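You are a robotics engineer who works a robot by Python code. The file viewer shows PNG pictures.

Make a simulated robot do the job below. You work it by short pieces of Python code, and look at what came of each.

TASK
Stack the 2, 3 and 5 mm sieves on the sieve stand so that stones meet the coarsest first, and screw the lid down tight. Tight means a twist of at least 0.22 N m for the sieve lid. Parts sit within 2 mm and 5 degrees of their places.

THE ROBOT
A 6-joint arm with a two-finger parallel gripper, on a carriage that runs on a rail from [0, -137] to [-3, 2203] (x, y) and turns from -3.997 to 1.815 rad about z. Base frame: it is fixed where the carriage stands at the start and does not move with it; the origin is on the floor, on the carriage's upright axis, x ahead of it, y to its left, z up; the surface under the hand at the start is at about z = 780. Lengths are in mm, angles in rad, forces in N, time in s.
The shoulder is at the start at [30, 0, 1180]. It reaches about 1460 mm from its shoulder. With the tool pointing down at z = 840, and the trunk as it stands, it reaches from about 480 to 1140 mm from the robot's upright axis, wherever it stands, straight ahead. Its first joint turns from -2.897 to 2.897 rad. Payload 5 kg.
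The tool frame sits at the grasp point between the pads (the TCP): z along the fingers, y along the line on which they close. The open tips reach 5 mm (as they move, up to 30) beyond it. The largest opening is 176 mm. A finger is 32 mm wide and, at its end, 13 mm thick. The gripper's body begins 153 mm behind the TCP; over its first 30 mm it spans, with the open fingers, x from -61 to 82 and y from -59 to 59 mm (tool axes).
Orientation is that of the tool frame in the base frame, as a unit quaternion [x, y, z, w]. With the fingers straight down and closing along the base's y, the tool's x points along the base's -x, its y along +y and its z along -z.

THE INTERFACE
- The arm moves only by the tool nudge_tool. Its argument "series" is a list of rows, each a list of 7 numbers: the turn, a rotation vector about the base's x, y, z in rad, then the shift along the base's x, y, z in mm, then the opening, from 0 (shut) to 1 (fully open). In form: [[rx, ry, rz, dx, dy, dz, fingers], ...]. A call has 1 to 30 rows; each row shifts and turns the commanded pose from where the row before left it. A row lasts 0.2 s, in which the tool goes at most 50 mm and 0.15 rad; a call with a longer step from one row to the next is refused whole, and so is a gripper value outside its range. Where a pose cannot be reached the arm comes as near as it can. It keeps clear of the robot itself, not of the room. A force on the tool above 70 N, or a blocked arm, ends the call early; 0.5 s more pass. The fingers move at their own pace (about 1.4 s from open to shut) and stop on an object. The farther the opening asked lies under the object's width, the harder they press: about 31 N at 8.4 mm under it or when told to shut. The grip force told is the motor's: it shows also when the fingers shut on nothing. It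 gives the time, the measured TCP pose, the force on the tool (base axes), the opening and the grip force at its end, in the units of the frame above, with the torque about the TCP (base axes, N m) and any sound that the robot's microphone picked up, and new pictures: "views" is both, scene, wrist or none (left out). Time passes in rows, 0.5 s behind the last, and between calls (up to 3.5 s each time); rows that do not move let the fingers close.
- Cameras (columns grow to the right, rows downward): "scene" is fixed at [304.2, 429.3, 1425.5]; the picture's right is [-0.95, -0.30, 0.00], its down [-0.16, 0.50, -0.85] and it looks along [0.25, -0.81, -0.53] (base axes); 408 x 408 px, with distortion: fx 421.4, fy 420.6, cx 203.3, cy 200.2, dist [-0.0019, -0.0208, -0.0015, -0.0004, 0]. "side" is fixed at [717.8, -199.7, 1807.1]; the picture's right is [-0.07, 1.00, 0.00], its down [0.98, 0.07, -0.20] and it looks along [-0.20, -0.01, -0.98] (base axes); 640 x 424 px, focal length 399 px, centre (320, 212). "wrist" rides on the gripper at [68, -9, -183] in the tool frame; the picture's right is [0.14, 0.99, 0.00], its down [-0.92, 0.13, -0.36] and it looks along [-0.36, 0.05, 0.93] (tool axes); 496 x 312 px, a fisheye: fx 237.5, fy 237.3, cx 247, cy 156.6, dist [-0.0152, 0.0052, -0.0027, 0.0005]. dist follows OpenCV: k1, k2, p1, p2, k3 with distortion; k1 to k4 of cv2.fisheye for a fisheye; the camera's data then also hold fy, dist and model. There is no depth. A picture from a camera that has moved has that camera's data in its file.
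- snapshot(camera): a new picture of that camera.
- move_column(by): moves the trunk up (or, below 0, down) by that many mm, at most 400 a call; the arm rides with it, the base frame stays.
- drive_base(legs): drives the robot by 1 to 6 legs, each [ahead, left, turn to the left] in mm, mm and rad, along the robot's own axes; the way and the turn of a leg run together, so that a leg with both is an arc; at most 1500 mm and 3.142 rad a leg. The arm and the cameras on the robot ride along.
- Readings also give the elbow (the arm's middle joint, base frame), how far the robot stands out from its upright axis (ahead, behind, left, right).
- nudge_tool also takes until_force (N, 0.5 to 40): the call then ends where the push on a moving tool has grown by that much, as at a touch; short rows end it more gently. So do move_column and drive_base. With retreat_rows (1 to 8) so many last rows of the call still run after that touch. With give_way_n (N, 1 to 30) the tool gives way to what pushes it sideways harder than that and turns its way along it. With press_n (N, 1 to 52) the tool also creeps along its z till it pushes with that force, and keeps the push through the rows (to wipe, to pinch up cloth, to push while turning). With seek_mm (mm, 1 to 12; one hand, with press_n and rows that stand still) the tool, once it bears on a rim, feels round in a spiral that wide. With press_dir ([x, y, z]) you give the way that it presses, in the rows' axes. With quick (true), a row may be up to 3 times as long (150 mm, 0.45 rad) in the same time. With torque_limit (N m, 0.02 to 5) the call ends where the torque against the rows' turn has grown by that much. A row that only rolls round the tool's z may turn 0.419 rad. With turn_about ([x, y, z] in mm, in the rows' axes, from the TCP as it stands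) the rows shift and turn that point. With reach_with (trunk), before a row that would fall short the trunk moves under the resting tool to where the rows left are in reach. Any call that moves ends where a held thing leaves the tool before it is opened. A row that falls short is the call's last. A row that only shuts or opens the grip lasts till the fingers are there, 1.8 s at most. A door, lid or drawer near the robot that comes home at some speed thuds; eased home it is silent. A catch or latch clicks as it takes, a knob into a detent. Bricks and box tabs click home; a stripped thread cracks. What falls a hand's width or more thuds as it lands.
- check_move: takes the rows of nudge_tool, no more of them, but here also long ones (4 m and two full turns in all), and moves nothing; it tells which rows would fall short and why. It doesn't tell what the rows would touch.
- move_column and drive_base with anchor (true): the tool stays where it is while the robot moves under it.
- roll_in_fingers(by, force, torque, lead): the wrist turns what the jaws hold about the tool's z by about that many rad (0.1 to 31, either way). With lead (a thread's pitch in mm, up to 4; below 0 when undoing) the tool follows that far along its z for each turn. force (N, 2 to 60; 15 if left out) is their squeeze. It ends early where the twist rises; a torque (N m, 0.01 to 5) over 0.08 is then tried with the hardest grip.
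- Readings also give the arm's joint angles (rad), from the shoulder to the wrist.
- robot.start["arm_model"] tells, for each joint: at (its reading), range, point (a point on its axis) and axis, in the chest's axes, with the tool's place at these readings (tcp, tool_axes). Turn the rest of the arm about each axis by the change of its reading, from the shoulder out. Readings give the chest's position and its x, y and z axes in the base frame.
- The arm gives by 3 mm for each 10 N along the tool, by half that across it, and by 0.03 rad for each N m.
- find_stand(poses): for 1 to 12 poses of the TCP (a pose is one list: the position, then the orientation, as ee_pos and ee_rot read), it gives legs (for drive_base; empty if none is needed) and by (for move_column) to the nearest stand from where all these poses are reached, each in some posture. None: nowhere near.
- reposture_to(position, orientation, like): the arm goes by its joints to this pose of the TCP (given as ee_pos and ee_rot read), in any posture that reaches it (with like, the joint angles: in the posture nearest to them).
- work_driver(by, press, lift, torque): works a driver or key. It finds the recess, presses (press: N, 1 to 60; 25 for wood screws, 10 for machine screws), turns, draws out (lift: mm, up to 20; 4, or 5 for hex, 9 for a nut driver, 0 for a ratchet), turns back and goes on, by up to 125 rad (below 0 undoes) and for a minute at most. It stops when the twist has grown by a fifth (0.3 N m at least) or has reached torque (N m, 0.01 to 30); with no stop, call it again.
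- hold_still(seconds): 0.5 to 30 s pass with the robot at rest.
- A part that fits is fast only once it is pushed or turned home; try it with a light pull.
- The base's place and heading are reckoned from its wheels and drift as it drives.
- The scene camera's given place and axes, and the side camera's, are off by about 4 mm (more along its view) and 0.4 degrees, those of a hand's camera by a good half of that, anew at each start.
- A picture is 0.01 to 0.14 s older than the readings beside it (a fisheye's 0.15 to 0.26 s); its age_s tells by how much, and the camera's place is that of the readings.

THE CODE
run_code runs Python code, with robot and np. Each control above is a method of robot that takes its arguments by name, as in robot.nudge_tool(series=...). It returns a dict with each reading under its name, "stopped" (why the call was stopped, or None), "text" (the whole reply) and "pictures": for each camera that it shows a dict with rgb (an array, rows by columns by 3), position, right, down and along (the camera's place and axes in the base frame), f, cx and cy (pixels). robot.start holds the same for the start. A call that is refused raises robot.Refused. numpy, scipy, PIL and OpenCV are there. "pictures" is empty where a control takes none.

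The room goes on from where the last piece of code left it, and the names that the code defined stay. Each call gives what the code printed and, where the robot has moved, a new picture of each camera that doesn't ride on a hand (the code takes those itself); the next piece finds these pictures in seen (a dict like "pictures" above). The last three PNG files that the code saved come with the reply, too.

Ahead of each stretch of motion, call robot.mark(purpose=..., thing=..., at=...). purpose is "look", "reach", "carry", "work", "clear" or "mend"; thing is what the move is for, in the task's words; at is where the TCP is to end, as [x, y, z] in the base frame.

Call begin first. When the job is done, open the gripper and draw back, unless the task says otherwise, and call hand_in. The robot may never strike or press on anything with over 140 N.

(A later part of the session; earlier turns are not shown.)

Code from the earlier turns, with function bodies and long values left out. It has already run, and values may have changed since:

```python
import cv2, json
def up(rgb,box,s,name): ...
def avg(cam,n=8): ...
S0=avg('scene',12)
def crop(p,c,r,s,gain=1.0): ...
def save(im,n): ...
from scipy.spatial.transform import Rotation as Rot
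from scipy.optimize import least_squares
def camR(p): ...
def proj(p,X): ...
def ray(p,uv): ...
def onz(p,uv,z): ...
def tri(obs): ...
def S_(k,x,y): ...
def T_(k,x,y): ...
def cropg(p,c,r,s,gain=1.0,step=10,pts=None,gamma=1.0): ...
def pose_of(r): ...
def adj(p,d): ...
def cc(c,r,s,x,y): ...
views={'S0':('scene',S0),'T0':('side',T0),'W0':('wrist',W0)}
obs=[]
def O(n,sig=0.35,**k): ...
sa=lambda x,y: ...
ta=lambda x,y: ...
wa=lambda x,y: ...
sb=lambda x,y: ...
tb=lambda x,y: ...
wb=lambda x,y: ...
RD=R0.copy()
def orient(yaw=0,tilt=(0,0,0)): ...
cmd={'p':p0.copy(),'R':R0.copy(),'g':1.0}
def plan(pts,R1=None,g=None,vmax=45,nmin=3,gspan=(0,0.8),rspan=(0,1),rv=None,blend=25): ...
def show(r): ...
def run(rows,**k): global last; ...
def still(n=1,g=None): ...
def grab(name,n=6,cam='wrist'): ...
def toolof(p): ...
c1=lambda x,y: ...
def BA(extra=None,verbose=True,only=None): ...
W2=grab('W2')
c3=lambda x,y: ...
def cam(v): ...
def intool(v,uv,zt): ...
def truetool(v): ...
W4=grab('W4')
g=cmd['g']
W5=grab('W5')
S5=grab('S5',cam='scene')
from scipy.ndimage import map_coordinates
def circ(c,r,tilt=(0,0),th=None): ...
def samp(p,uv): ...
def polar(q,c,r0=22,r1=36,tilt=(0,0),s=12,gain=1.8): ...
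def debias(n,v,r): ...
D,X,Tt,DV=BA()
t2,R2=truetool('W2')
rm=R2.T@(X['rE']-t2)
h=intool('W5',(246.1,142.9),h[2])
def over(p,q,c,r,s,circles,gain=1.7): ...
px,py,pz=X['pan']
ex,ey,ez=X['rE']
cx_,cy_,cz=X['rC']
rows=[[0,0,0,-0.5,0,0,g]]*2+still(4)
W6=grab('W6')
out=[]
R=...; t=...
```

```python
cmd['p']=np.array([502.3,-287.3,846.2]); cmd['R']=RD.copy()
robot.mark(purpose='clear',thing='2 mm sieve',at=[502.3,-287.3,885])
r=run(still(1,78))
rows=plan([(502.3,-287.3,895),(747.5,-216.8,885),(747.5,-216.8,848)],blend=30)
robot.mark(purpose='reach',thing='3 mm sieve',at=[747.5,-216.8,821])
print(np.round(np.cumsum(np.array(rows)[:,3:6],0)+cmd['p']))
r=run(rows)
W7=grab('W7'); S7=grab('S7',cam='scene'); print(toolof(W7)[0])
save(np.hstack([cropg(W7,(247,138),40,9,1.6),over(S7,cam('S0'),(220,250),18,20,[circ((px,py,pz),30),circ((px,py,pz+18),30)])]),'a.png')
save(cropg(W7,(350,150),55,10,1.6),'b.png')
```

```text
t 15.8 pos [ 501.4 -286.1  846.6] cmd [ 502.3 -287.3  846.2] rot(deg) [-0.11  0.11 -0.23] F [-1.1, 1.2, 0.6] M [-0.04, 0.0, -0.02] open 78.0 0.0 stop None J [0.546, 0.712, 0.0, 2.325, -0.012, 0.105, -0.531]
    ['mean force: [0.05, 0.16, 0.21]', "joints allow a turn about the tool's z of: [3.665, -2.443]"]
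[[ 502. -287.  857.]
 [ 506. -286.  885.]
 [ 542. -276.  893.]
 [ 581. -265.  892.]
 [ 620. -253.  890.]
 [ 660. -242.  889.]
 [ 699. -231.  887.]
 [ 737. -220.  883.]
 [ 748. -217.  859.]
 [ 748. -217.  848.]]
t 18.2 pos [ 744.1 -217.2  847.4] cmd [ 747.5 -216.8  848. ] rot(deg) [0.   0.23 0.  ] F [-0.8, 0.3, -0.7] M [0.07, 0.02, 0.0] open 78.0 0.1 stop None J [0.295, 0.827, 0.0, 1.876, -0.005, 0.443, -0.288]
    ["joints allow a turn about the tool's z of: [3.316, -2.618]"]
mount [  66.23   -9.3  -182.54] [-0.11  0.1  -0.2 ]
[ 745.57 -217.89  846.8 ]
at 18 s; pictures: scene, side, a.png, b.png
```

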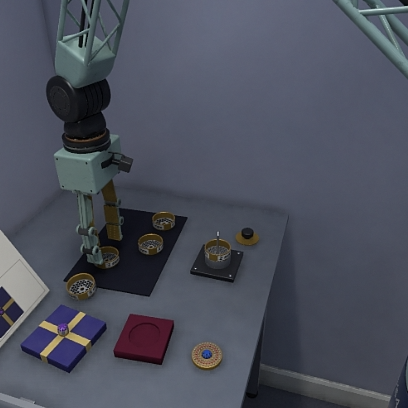

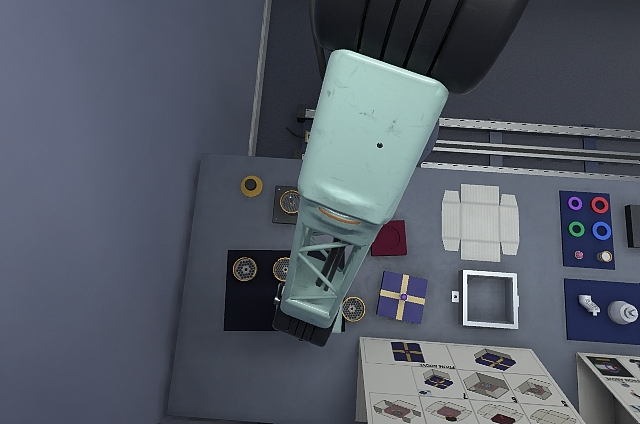

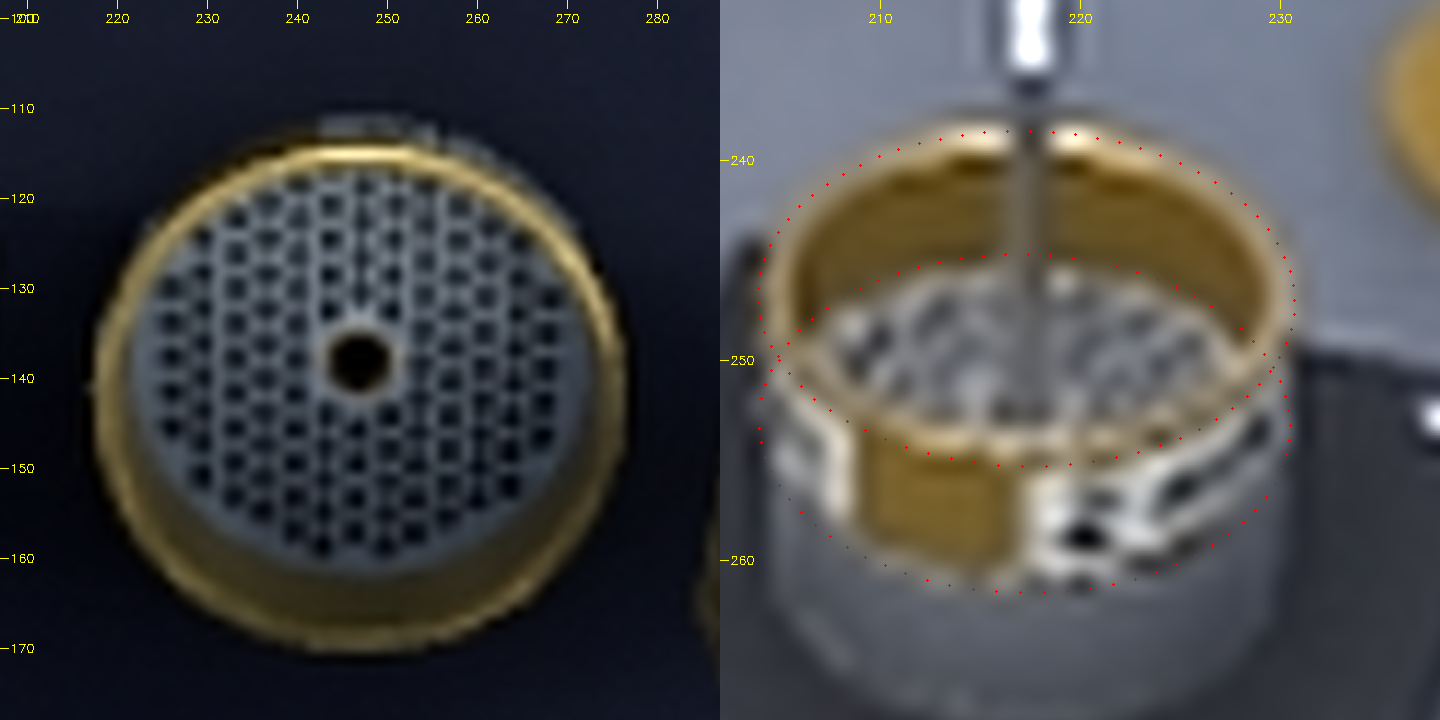

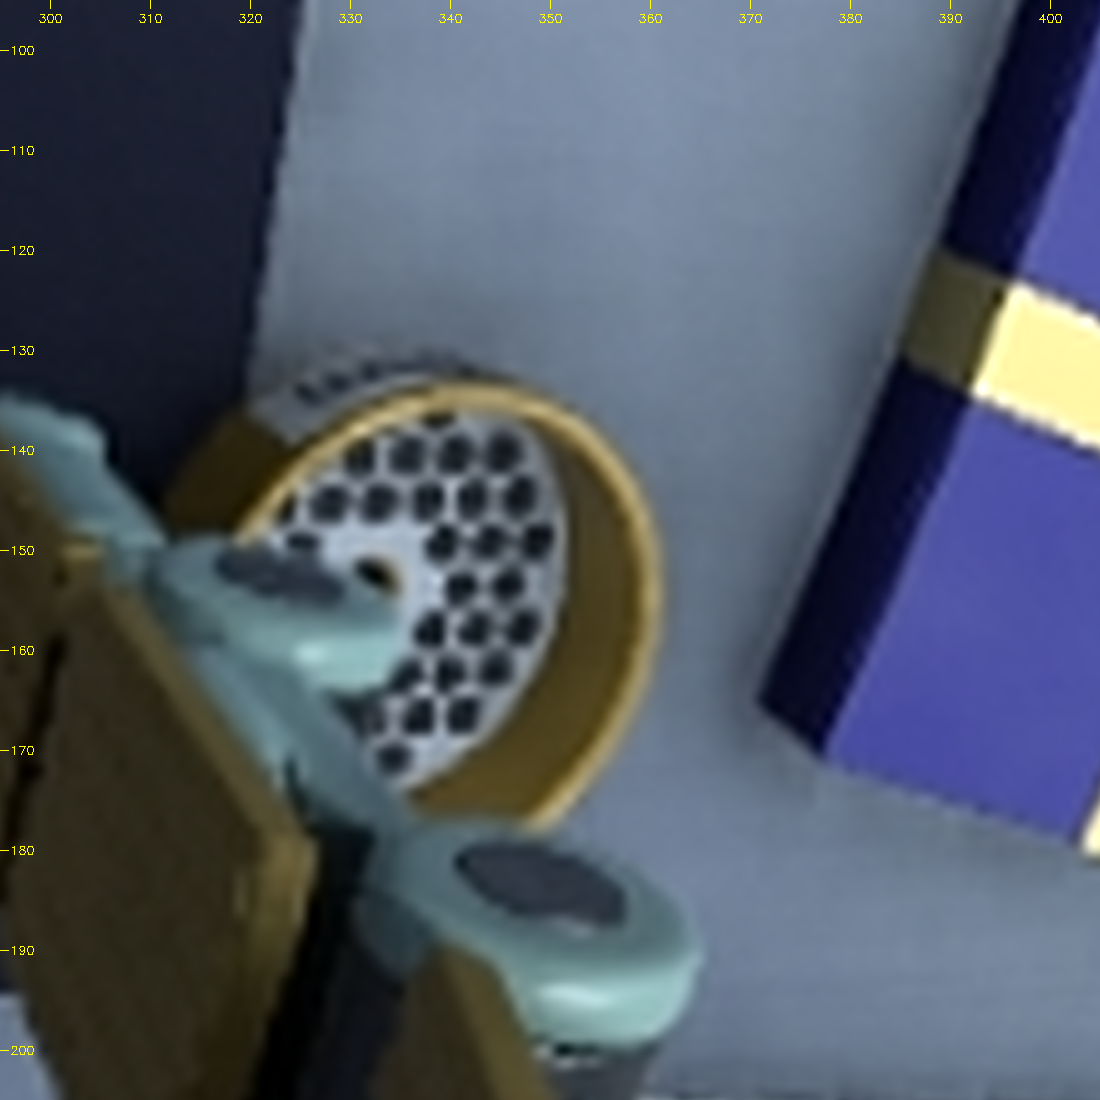

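```python
zt=847.1
hc=intool('W7',(246.8,138.1),zt-X['hC'][2]); print(hc)
cmd['p']=np.array([X['hC'][0]+hc[0],X['hC'][1]-hc[1],zt]); print(cmd['p'])
assert np.abs(hc[:2]).max()<4
rows=plan([(747.5,-216.8,836),(747.5,-216.8,820.7)],g=69,vmax=12,blend=5)
r=run(rows+still(2,50))
W8=grab('W8'); print(toolof(W8)[0])
save(np.hstack([cropg(W2,(246,144),40,9,1.9),cropg(W8,(246,144),40,9,1.9)]),'a.png')
```

```text
[-2.25  1.07 55.38]
[ 745.34 -217.84  847.1 ]
t 20.1 pos [ 746.  -215.7  820.3] cmd [ 747.5 -216.8  820.7] rot(deg) [-0.11  0.23 -0.11] F [-0.2, 0.0, 0.8] M [0.01, 0.0, 0.03] open 57.7 23.9 stop None J [0.291, 0.864, 0.0, 1.871, -0.005, 0.41, -0.284]
    ['mean force: [0.16, 0.47, 0.16]', "joints allow a turn about the tool's z of: [3.316, -2.618]"]
mount [  65.71  -10.6  -183.52] [-0.06  0.07 -0.06]
[ 748.13 -217.56  820.74]
at 20 s; pictures: scene, side, a.png
```

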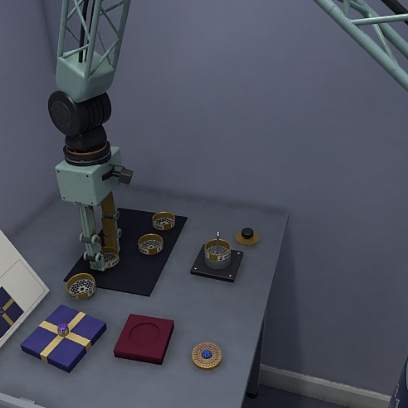

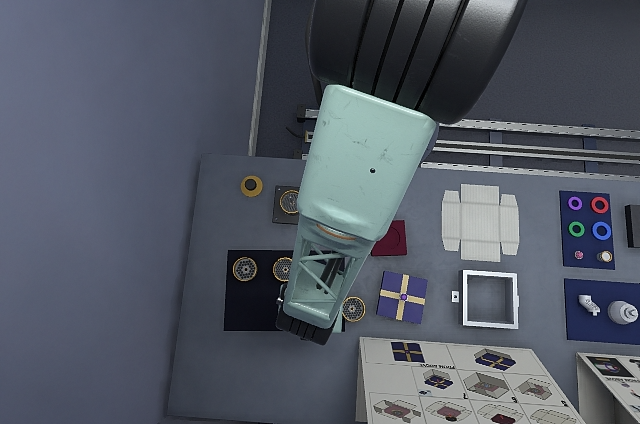

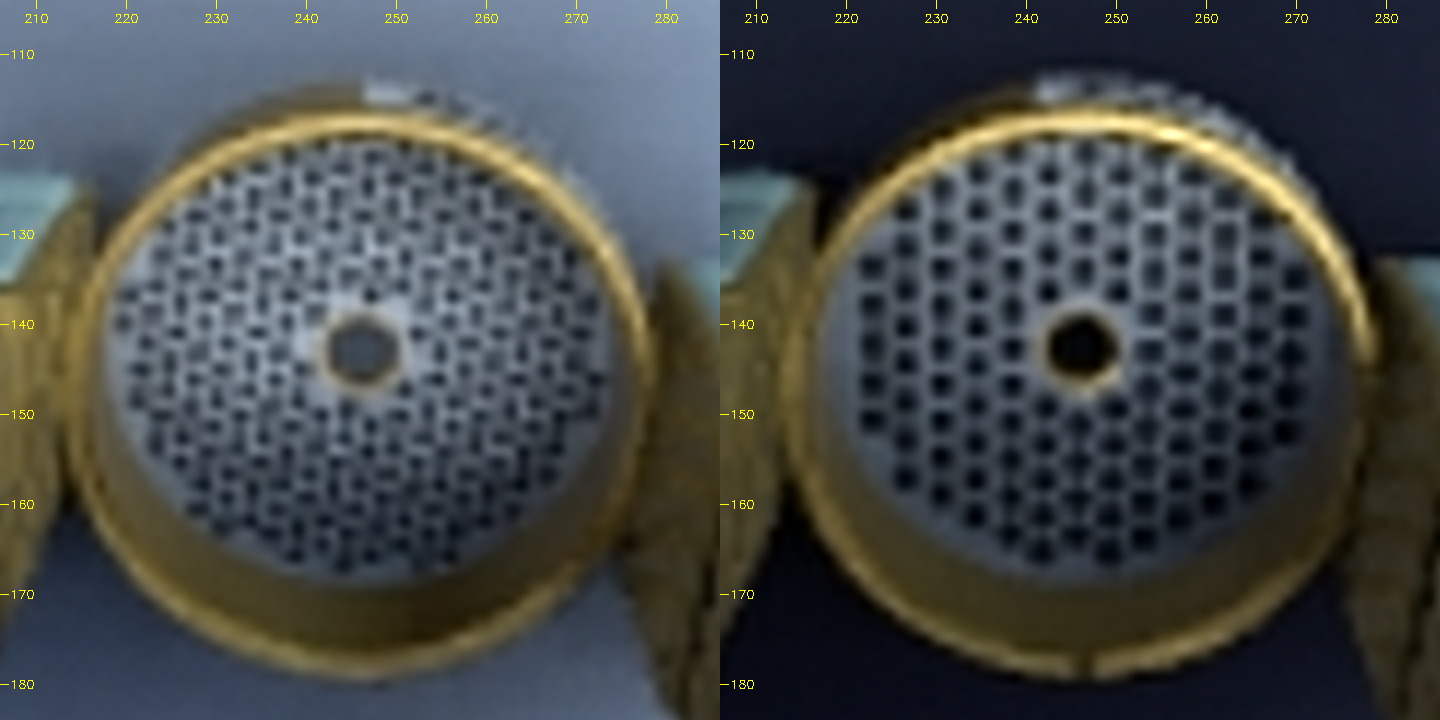

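```python
robot.mark(purpose='carry',thing='3 mm sieve',at=[502.4,-287.3,865])
rows=plan([(747.5,-216.8,875),(600,-259.2,926),(502.2,-287.3,928),(502.2,-287.3,911)],blend=35,vmax=38)
print(np.round(np.cumsum(np.array(rows)[:,3:6],0)+cmd['p']))
r=run(rows)
W9=grab('W9'); print(toolof(W9)[0])
save(np.hstack([cropg(W9,(247,135),60,6,1.5),cropg(W9,(246,143),12,30,1.5,step=2)]),'a.png')
save(np.hstack([cropg(W5,(247,135),60,6,1.5),cropg(W6,(247,135),60,6,1.5)]),'b.png')
def shift(a,b,c,r=9):
    A=cv2.getRectSubPix(a['f32'].mean(2).astype(np.float32),(2*r+1,2*r+1),(float(c[0]),float(c[1])))
    yy,xx=np.mgrid[-r:r+1,-r:r+1]; Bf=b['f32'].mean(2); A=(A-A.mean())/A.std()
    def f(d):
        B=map_coordinates(Bf,[yy+c[1]+d[1],xx+c[0]+d[0]],order=3); return ((B-B.mean())/B.std()-A).ravel()
    d0=min([(dx,dy) for dx in range(-4,5) for dy in range(-4,5)],key=lambda d:(f(d)**2).sum())
    return least_squares(f,np.array(d0)+.01).x
for c in[(214,86),(284,95)]: print('4->9',shift(W4,W9,c))
for c in[(208,89),(294,101)]: print('5->6',shift(W5,W6,c))
print('hole',shift(W2,W8,(246,143),4))
```

```text
[[ 748. -217.  829.]
 [ 747. -217.  854.]
 [ 728. -222.  880.]
 [ 695. -232.  893.]
 [ 661. -242.  905.]
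 [ 627. -252.  917.]
 [ 592. -262.  925.]
 [ 556. -272.  927.]
 [ 523. -281.  927.]
 [ 502. -287.  920.]
 [ 502. -287.  911.]]
t 22.7 pos [ 502.3 -286.8  911.1] cmd [ 502.2 -287.3  911. ] rot(deg) [ 0.    0.46 -0.23] F [0.0, -0.8, -0.5] M [0.04, 0.06, 0.0] open 57.7 24.1 stop None J [0.545, 0.599, 0.0, 2.313, -0.012, 0.237, -0.529]
    ["joints allow a turn about the tool's z of: [3.491, -2.443]"]
mount [  66.83   -8.96 -183.47] [-0.02 -0.02 -0.05]
[ 503.4  -286.71  911.54]
4->9 [ 0.07 -1.42]
4->9 [-0.18 -1.53]
5->6 [-0.15 -0.  ]
5->6 [0.23 0.15]
hole [-0.17 -0.57]
at 23 s; pictures: scene, side, a.png, b.png
```

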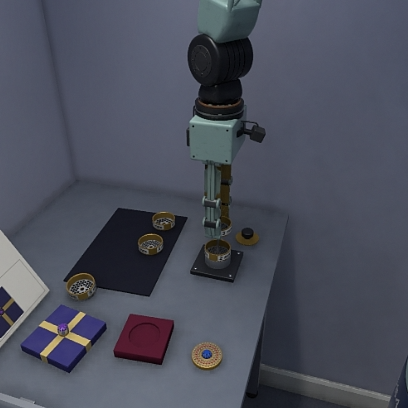

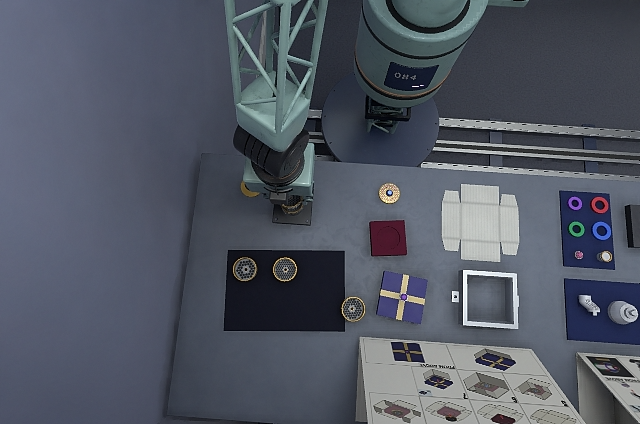

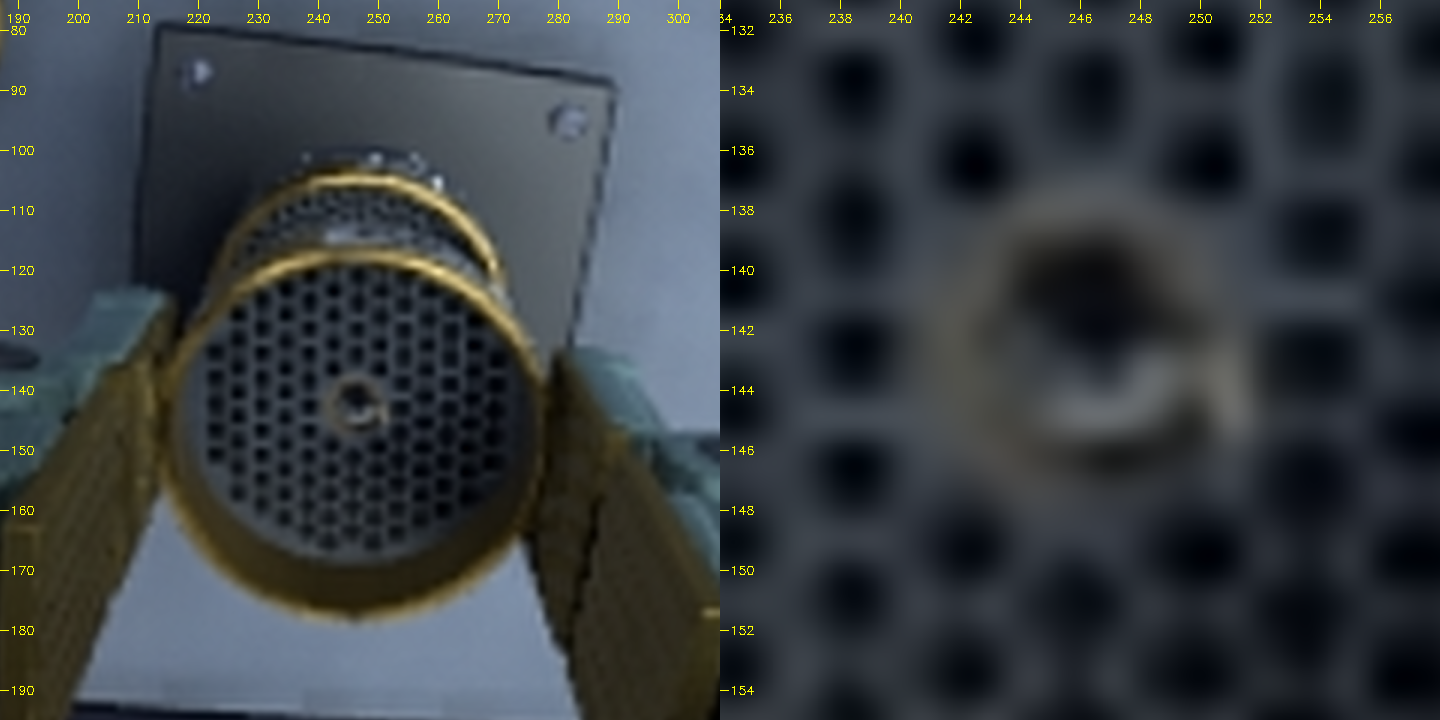

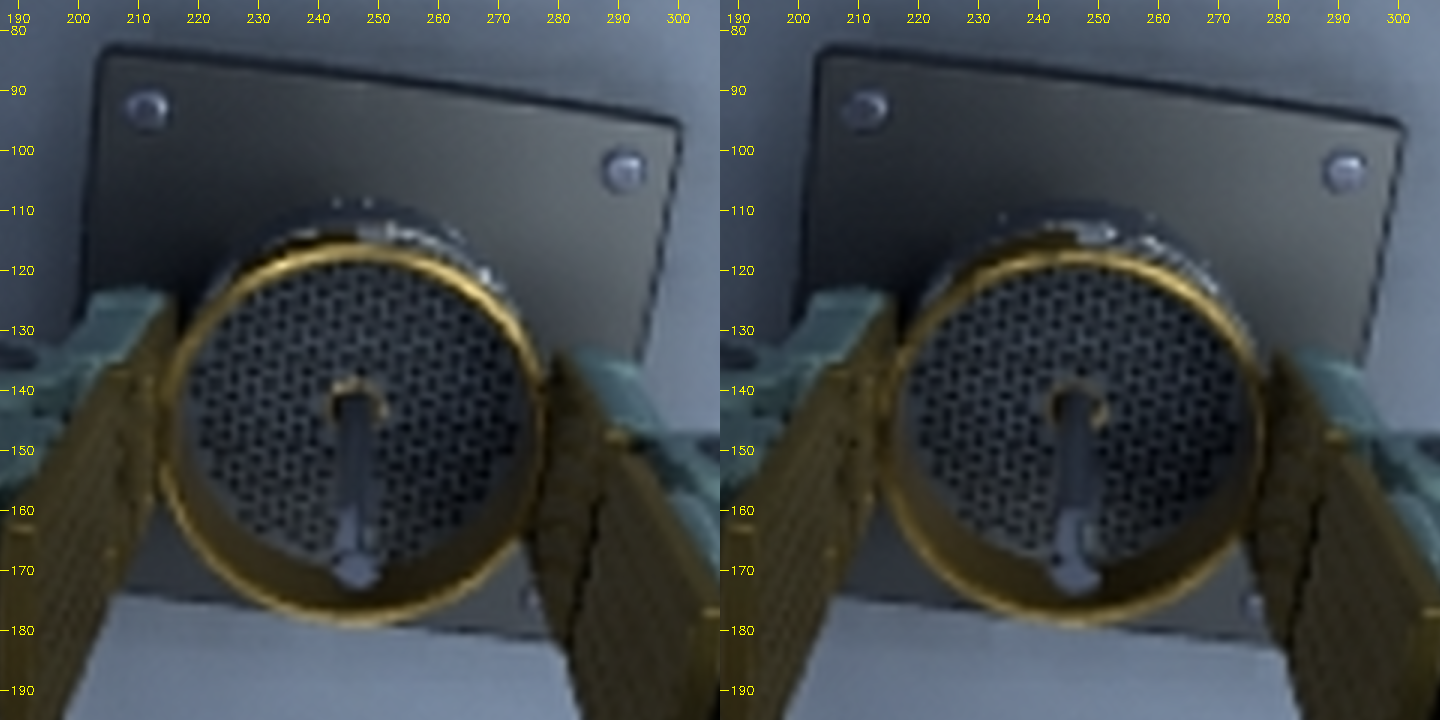

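```python
g=cmd['g']
rows=[[0,0,0,-0.2,0,-2.5,g],[0,0,0,0,0,-3.5,g]]+[[0,0,0,0,0,-5,g]]*7+[[0,0,0,0,0,-3,g]]
r=run(rows,until_force=6)
if not r['stopped']:
    robot.mark(purpose='work',thing='3 mm sieve',at=[502,-287.3,865])
    r=run(still(4),press_n=6)
W10=grab('W10'); S10=grab('S10',cam='scene'); print(toolof(W10)[0])
save(np.hstack([cropg(W9,(246,144),40,9,1.9),cropg(W10,(246,144),40,9,1.9)]),'a.png')
save(over(S10,cam('S0'),(220,245),22,20,[circ((px,py,pz+18),30),circ((px,py,pz+36),30)]),'b.png')
```

```text
t 25.2 pos [ 503.1 -287.1  865.3] cmd [ 502.  -287.3  867. ] rot(deg) [ 0.    0.11 -0.11] F [-0.4, -0.6, -1.2] M [0.02, -0.04, 0.0] open 57.7 23.9 stop None J [0.543, 0.675, 0.0, 2.321, -0.019, 0.147, -0.522]
    ["joints allow a turn about the tool's z of: [3.491, -2.443]"]
t 26.1 pos [ 502.1 -286.9  863.1] cmd [ 502.  -287.3  867. ] rot(deg) [ 0.    0.11 -0.11] F [-0.9, 0.4, 6.7] M [-0.01, 0.06, -0.01] open 57.7 23.9 stop None J [0.543, 0.681, 0.0, 2.321, -0.021, 0.141, -0.52]
    ['mean force: [-0.25, -0.14, 2.04]', "joints allow a turn about the tool's z of: [3.491, -2.443]"]
mount [  66.45   -9.03 -184.87] [-0.12  0.07 -0.09]
[ 503.31 -287.23  864.82]
at 26 s; pictures: scene, side, a.png, b.png
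```

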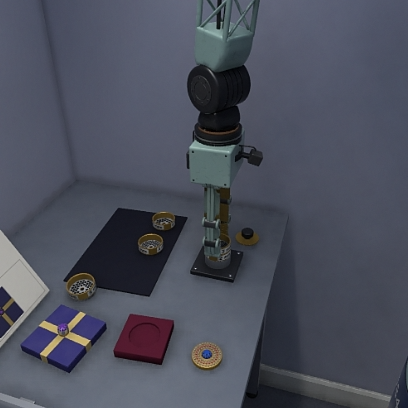

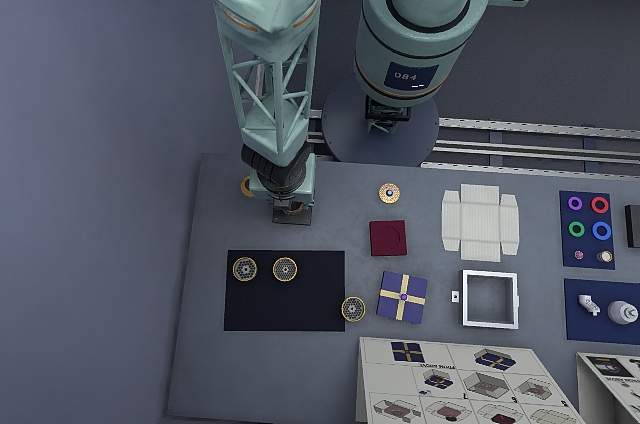

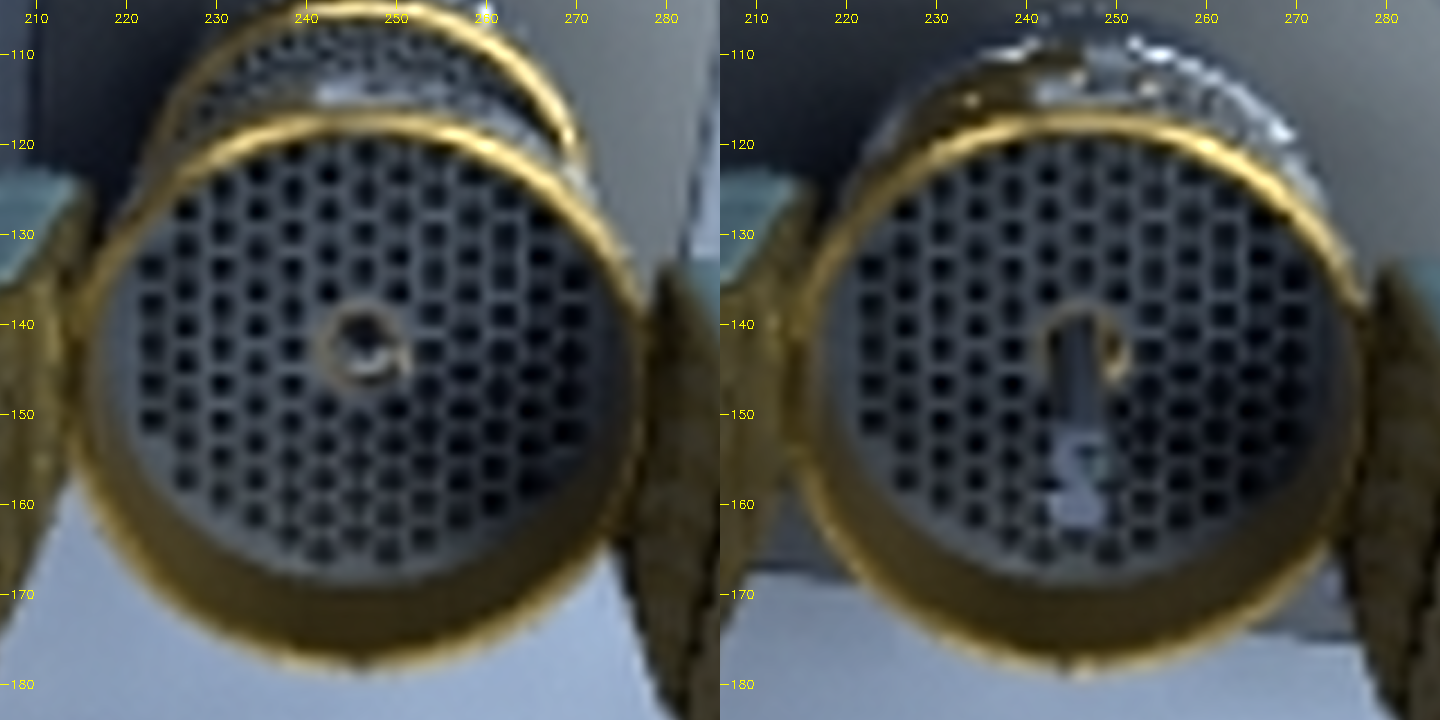

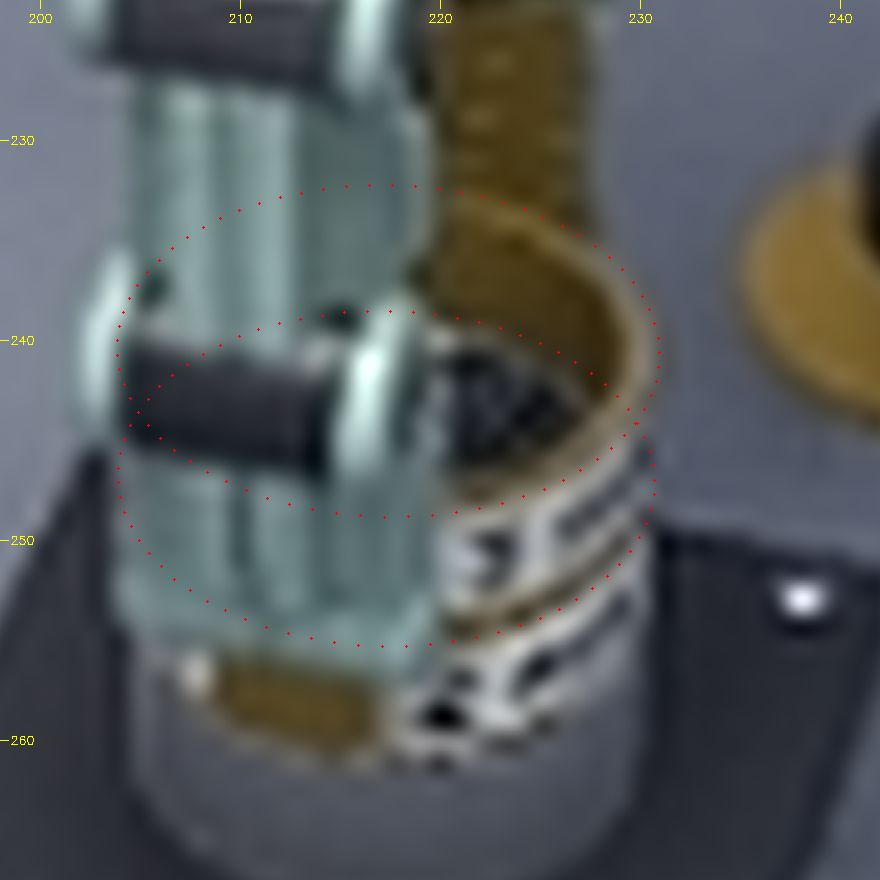

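```python
O('hC',0.25,W7=(246.8,138.1)); O('hD',0.6,W7=(331.6,153.6))
sv={k:views.pop(k) for k in['W6','W8','W9','W10']}
D,X,Tt,DV=BA(only=['hD','rD','hC','top','pan','lid','knob']); views.update(sv)
ax=np.array([0.998,0.068,0]); out=[]
for deg in(6.0,):
    tl=-ax*np.radians(deg); n=Rot.from_rotvec(tl).apply([0,0,1]); c=X['hD']+17.2*n; print(c,n)
    for v in['W1','W7','S0','T0']: out.append(polar(cam(v),c,tilt=tl[:2],gain=1.4))
save(np.vstack(out),'a.png')
print('gift',onz(cam('W7'),[(370.6,165),(389,119.5)],782.5),tri([(cam('W7'),np.array((377.5,171))),(cam('W1'),np.array((1233/3-.33,228/3-.33)))]))
```

```text
cost 56.06122743829655 159
scene [-1.74  0.31  0.97  0.25  0.15 -0.27] [2.07 2.35 1.67 0.13 0.12 0.1 ]
side [ 0.14  0.47 -1.11  0.02  0.09  0.24] [2.52 2.52 2.16 0.14 0.14 0.09]
wrist [-0.05 -1.46  0.08  0.11 -0.12 -0.17] [0.45 0.72 1.62 0.11 0.11 0.08]
hC [ 747.57 -216.79  791.75] [0.49 0.38 1.89]
hD [ 752.99 -119.11  789.87] [0.57 0.56 1.9 ]
knob [ 457.9  -401.2   807.05] [0.58 0.6  2.09]
lid [ 457.89 -401.2   787.47] [0.58 0.6  2.11]
pan [ 502.06 -287.38  816.07] [0.46 0.37 1.98]
rD [ 752.87 -116.73  806.72] [0.66 0.63 1.92]
top [ 502.12 -287.37  879.12] [0.46 0.36 1.84]
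84 [16.17 41.69 23.91] [0.22 0.27 1.88]
o [15.58 88.17  0.81] [0.21 0.37 1.74]
W0 [ 0.08  0.16 -0.21  0.01 -0.01 -0.03]
W1 [ 0.03 -0.67 -0.03 -0.05 -0.    0.02]
W2 [-0.26  0.33  0.02  0.03  0.02  0.  ]
W3 [-0.26 -0.13 -0.09  0.    0.02  0.03]
W4 [ 0.01  0.09  0.1   0.02 -0.   -0.01]
W5 [ 0.29 -0.05  0.2   0.   -0.03 -0.01]
W7 [ 0.06  0.13 -0.06  0.01 -0.01 -0.01]
[ 752.87 -117.31  806.97] [-0.01  0.1   0.99]
gift [[762.39 -57.93 782.5 ]
 [701.26 -49.36 782.5 ]] (array([763.78, -55.7 , 795.87]), [array([-1.  , -0.48]), array([1.01, 0.4 ])])
at 26 s; pictures: a.png
```

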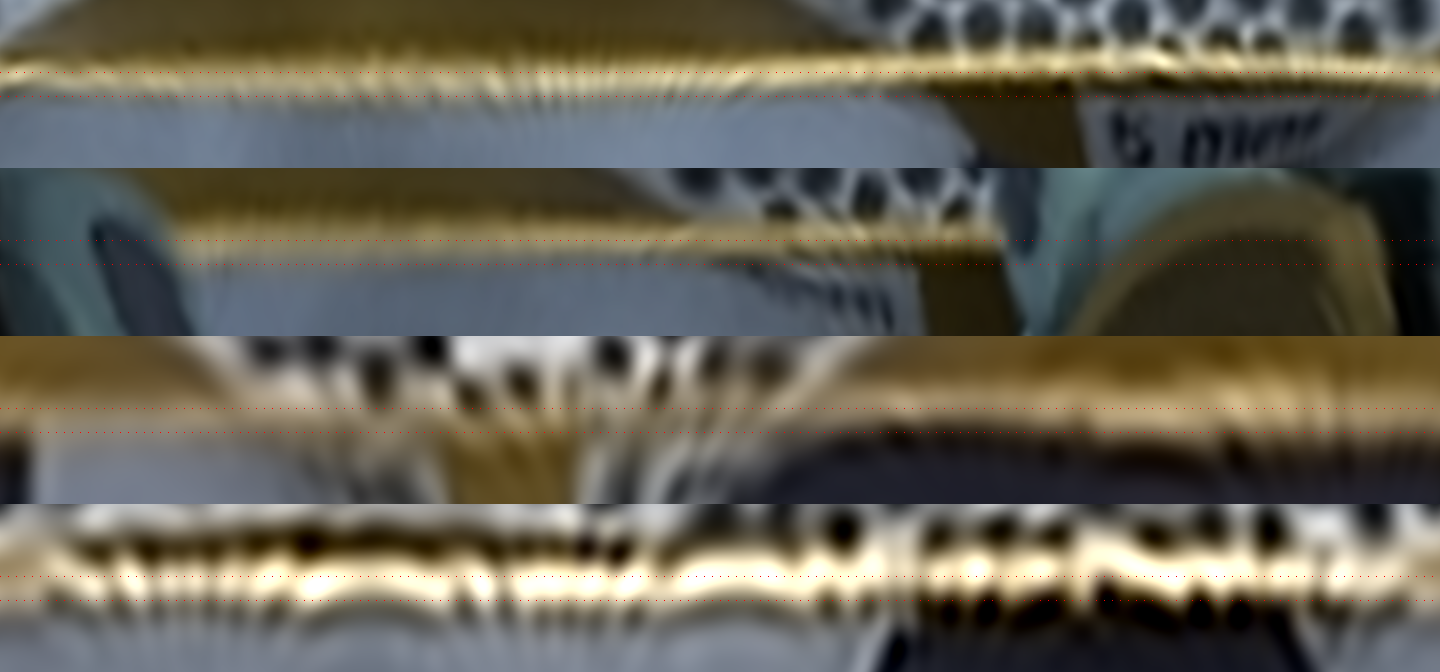

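```python
q=cam('S0')
for uv in[(49,290),(0,230)]:
    d=ray(q,uv); print('board edge',q['position']+d*(-94-q['position'][1])/d[1])
tl=-ax*np.radians(6.6); nD=Rot.from_rotvec(tl).apply([0,0,1]); GD=X['hD']+29.1*nD; RDt=orient(0,tl); print(GD)
cmd['p']=np.array([502.0,-287.3,863.0])
robot.mark(purpose='clear',thing='3 mm sieve',at=[502,-287.3,905])
r=run(still(1,76))
rows=plan([(502,-287.3,912),GD+70*nD,GD+28*nD],R1=RDt,blend=30,rspan=(0.2,0.9))
print(robot.check_move(series=rows)['text'])
robot.mark(purpose='reach',thing='5 mm sieve',at=[float(v) for v in GD])
r=run(rows)
W11=grab('W11'); S11=grab('S11',cam='scene'); print(toolof(W11)[0])
save(np.hstack([cropg(W7,(247,138),40,9,1.6),cropg(W11,(247,138),40,9,1.6)]),'a.png')
save(over(S11,cam('S0'),(220,245),22,20,[circ((px,py,pz+18),30),circ((px,py,pz+36),30)]),'b.png')
```

```text
board edge [816.65 -94.   790.56]
board edge [897.36 -94.   930.53]
[ 752.76 -115.77  818.78]
t 27.6 pos [ 502.1 -286.9  863.1] cmd [ 502.  -287.3  863. ] rot(deg) [ 0.    0.11 -0.23] F [-0.1, 0.9, 0.2] M [0.03, -0.01, 0.01] open 75.5 0.0 stop None J [0.543, 0.681, 0.0, 2.321, -0.021, 0.141, -0.52]
    ['mean force: [-0.05, -0.03, 0.11]', "joints allow a turn about the tool's z of: [3.491, -2.443]"]
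every row is in reach
t 30.2 pos [ 750.7 -110.6  844.4] cmd [ 752.54 -112.56  846.59] rot(deg) [-6.65 -0.34 -0.23] F [-0.3, 0.4, 1.3] M [-0.02, -0.05, 0.0] open 75.5 0.1 stop None J [0.098, 0.815, 0.0, 1.939, -0.311, 0.387, 0.192]
    ["joints allow a turn about the tool's z of: [2.793, -3.142]"]
mount [  66.21   -9.05 -183.4 ] [ 0.   -0.02  0.17]
[ 752.5  -110.56  844.81]
at 30 s; pictures: scene, side, a.png, b.png
```

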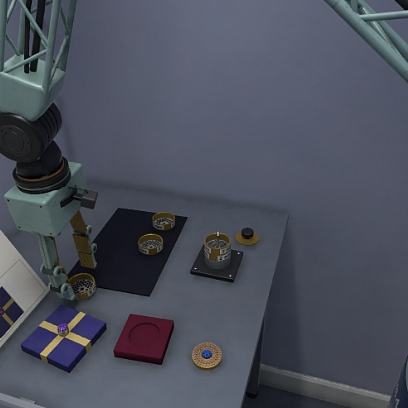

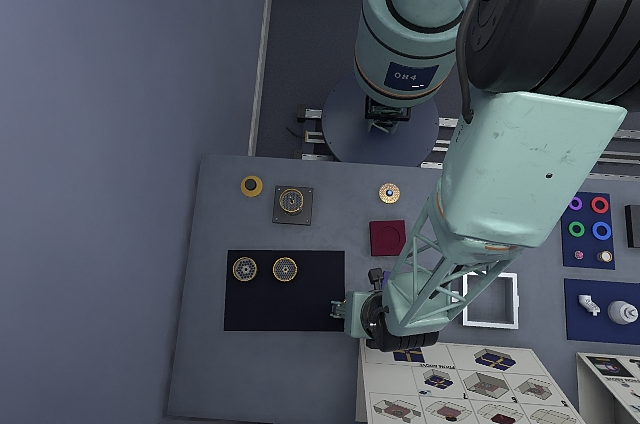

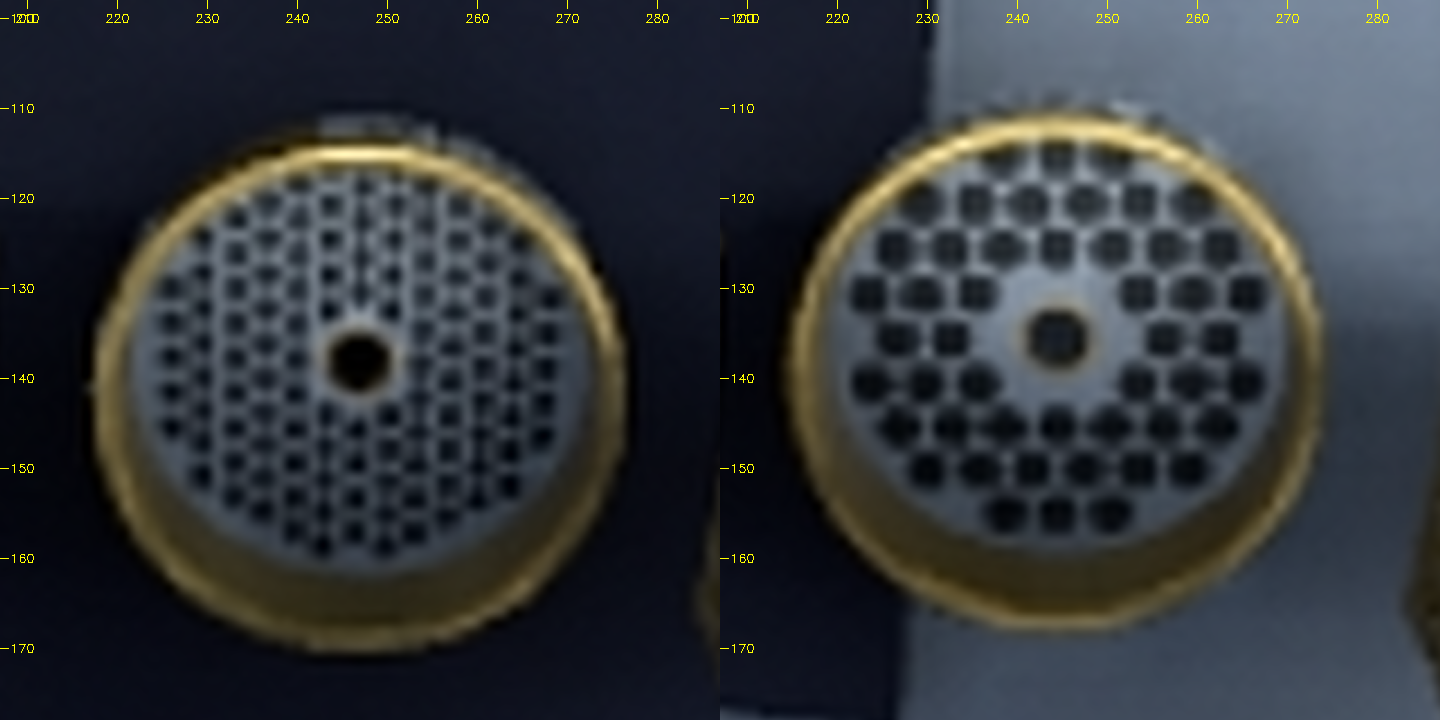

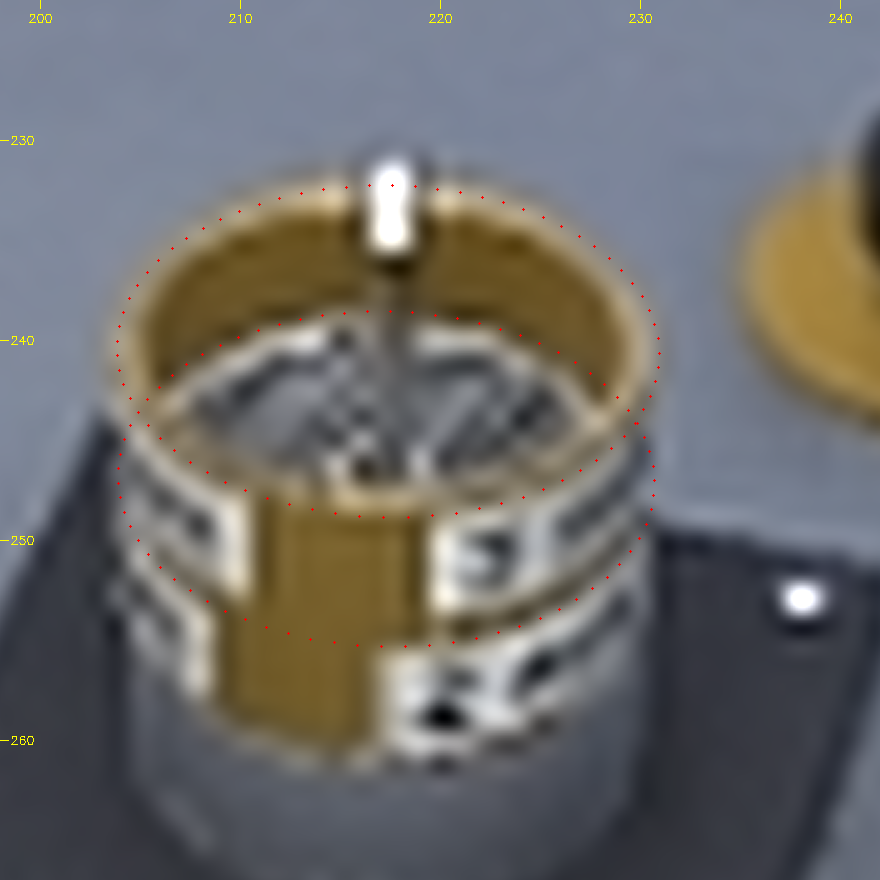

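```python
t,R=toolof(W11); zt=(R.T@(X['hD']-t))[2]
hd=intool('W11',(244.4,135.6),zt); print(hd)
cmd['p']=X['hD']-RDt@hd; print(cmd['p'])
assert np.abs(hd[:2]).max()<4
G=GD+0.3*nD
rows=plan([G+14*nD,G],g=69,vmax=12,blend=5)
r=run(rows+still(2,50))
W12=grab('W12'); print(toolof(W12)[0])
save(np.hstack([cropg(W8,(246,144),40,9,1.9),cropg(W12,(246,144),40,9,1.9)]),'a.png')
```

```text
[ 0.04 -1.77 55.57]
[ 752.6  -110.97  844.87]
t 32.0 pos [ 753.2 -114.9  819.4] cmd [ 752.76 -115.73  819.07] rot(deg) [-6.54 -0.34 -0.11] F [0.0, 0.0, 0.5] M [0.05, -0.01, -0.01] open 57.7 24.6 stop None J [0.106, 0.852, 0.0, 1.93, -0.332, 0.36, 0.208]
    ['mean force: [0.83, -0.08, 0.44]', "joints allow a turn about the tool's z of: [2.793, -3.142]"]
mount [  66.11   -8.46 -182.63] [-0.1   0.1   0.02]
[ 754.81 -114.79  818.9 ]
at 32 s; pictures: scene, side, a.png
```

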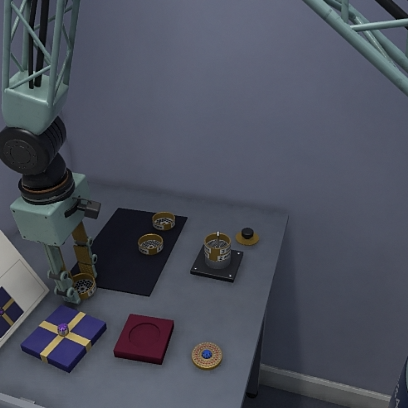

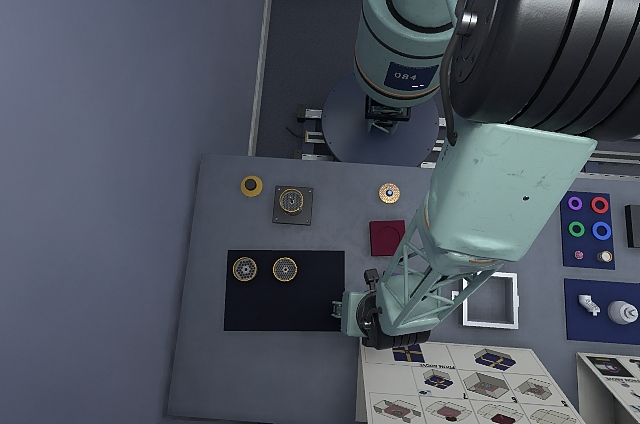

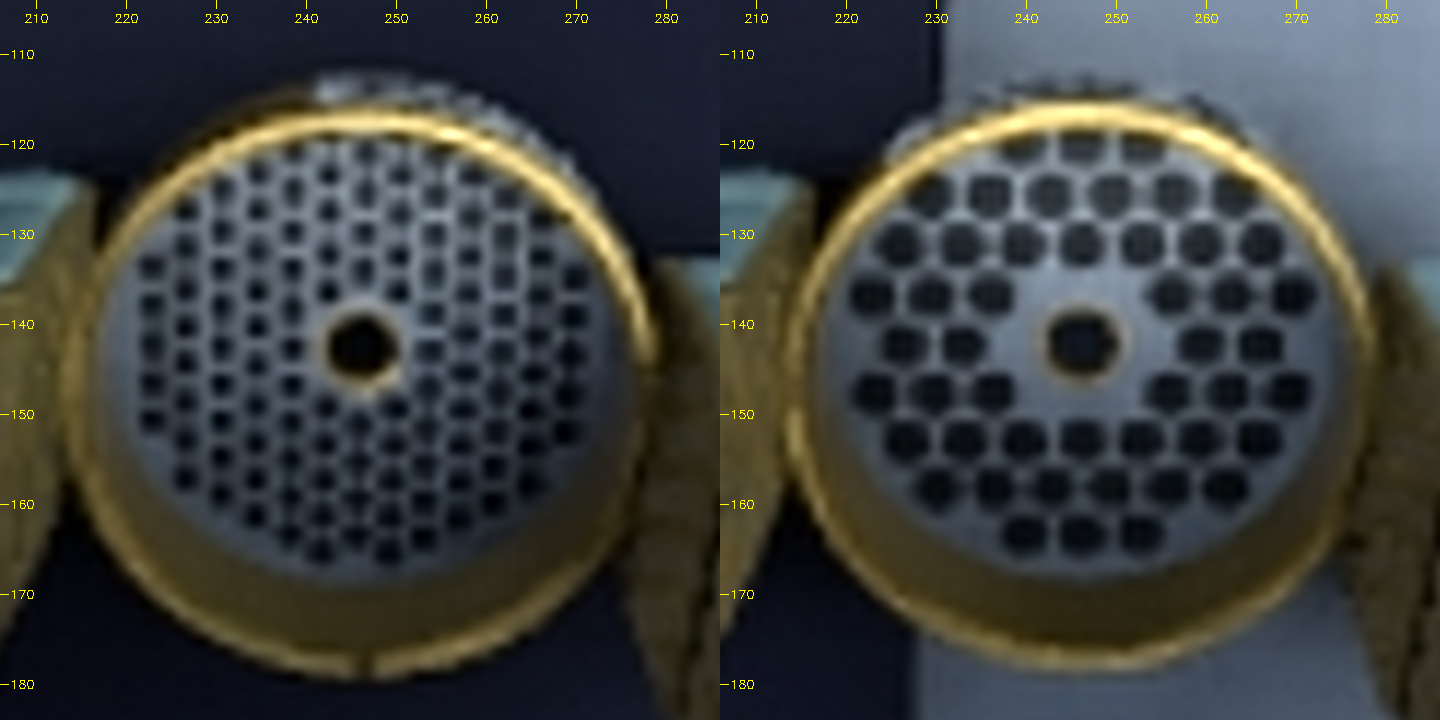

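```python
robot.mark(purpose='carry',thing='5 mm sieve',at=[502.6,-287.3,882.5])
rows=plan([G+58*nD,(590,-224,928),(502.4,-287.0,929),(502.4,-287.0,911.5)],R1=RD,blend=35,vmax=38,rspan=(0.05,0.7))
r=run(rows)
W13=grab('W13'); print(toolof(W13)[0])
save(np.hstack([cropg(W13,(247,135),60,6,1.5),cropg(W13,(246,143),12,30,1.5,step=2)]),'a.png')
for c in[(214,84),(284,94)]: print('9->13',shift(W9,W13,c))
print('hole',shift(W8,W12,(246,143),4),shift(W12,W13,(246,155),8))
```

```text
t 35.0 pos [ 502.2 -288.2  911.5] cmd [ 502.4 -287.   911.5] rot(deg) [0.11 0.34 0.23] F [0.7, -0.9, -1.3] M [0.0, -0.01, 0.0] open 57.7 23.7 stop None J [0.546, 0.597, 0.0, 2.311, -0.007, 0.239, -0.545]
    ["joints allow a turn about the tool's z of: [3.491, -2.443]"]
mount [  67.34   -8.37 -183.22] [-0.04 -0.01  0.07]
[ 502.74 -287.54  911.67]
9->13 [0.56 0.35]
9->13 [1.06 0.86]
hole [ 0.09 -0.26] [-0.06 -0.02]
at 35 s; pictures: scene, side, a.png
```

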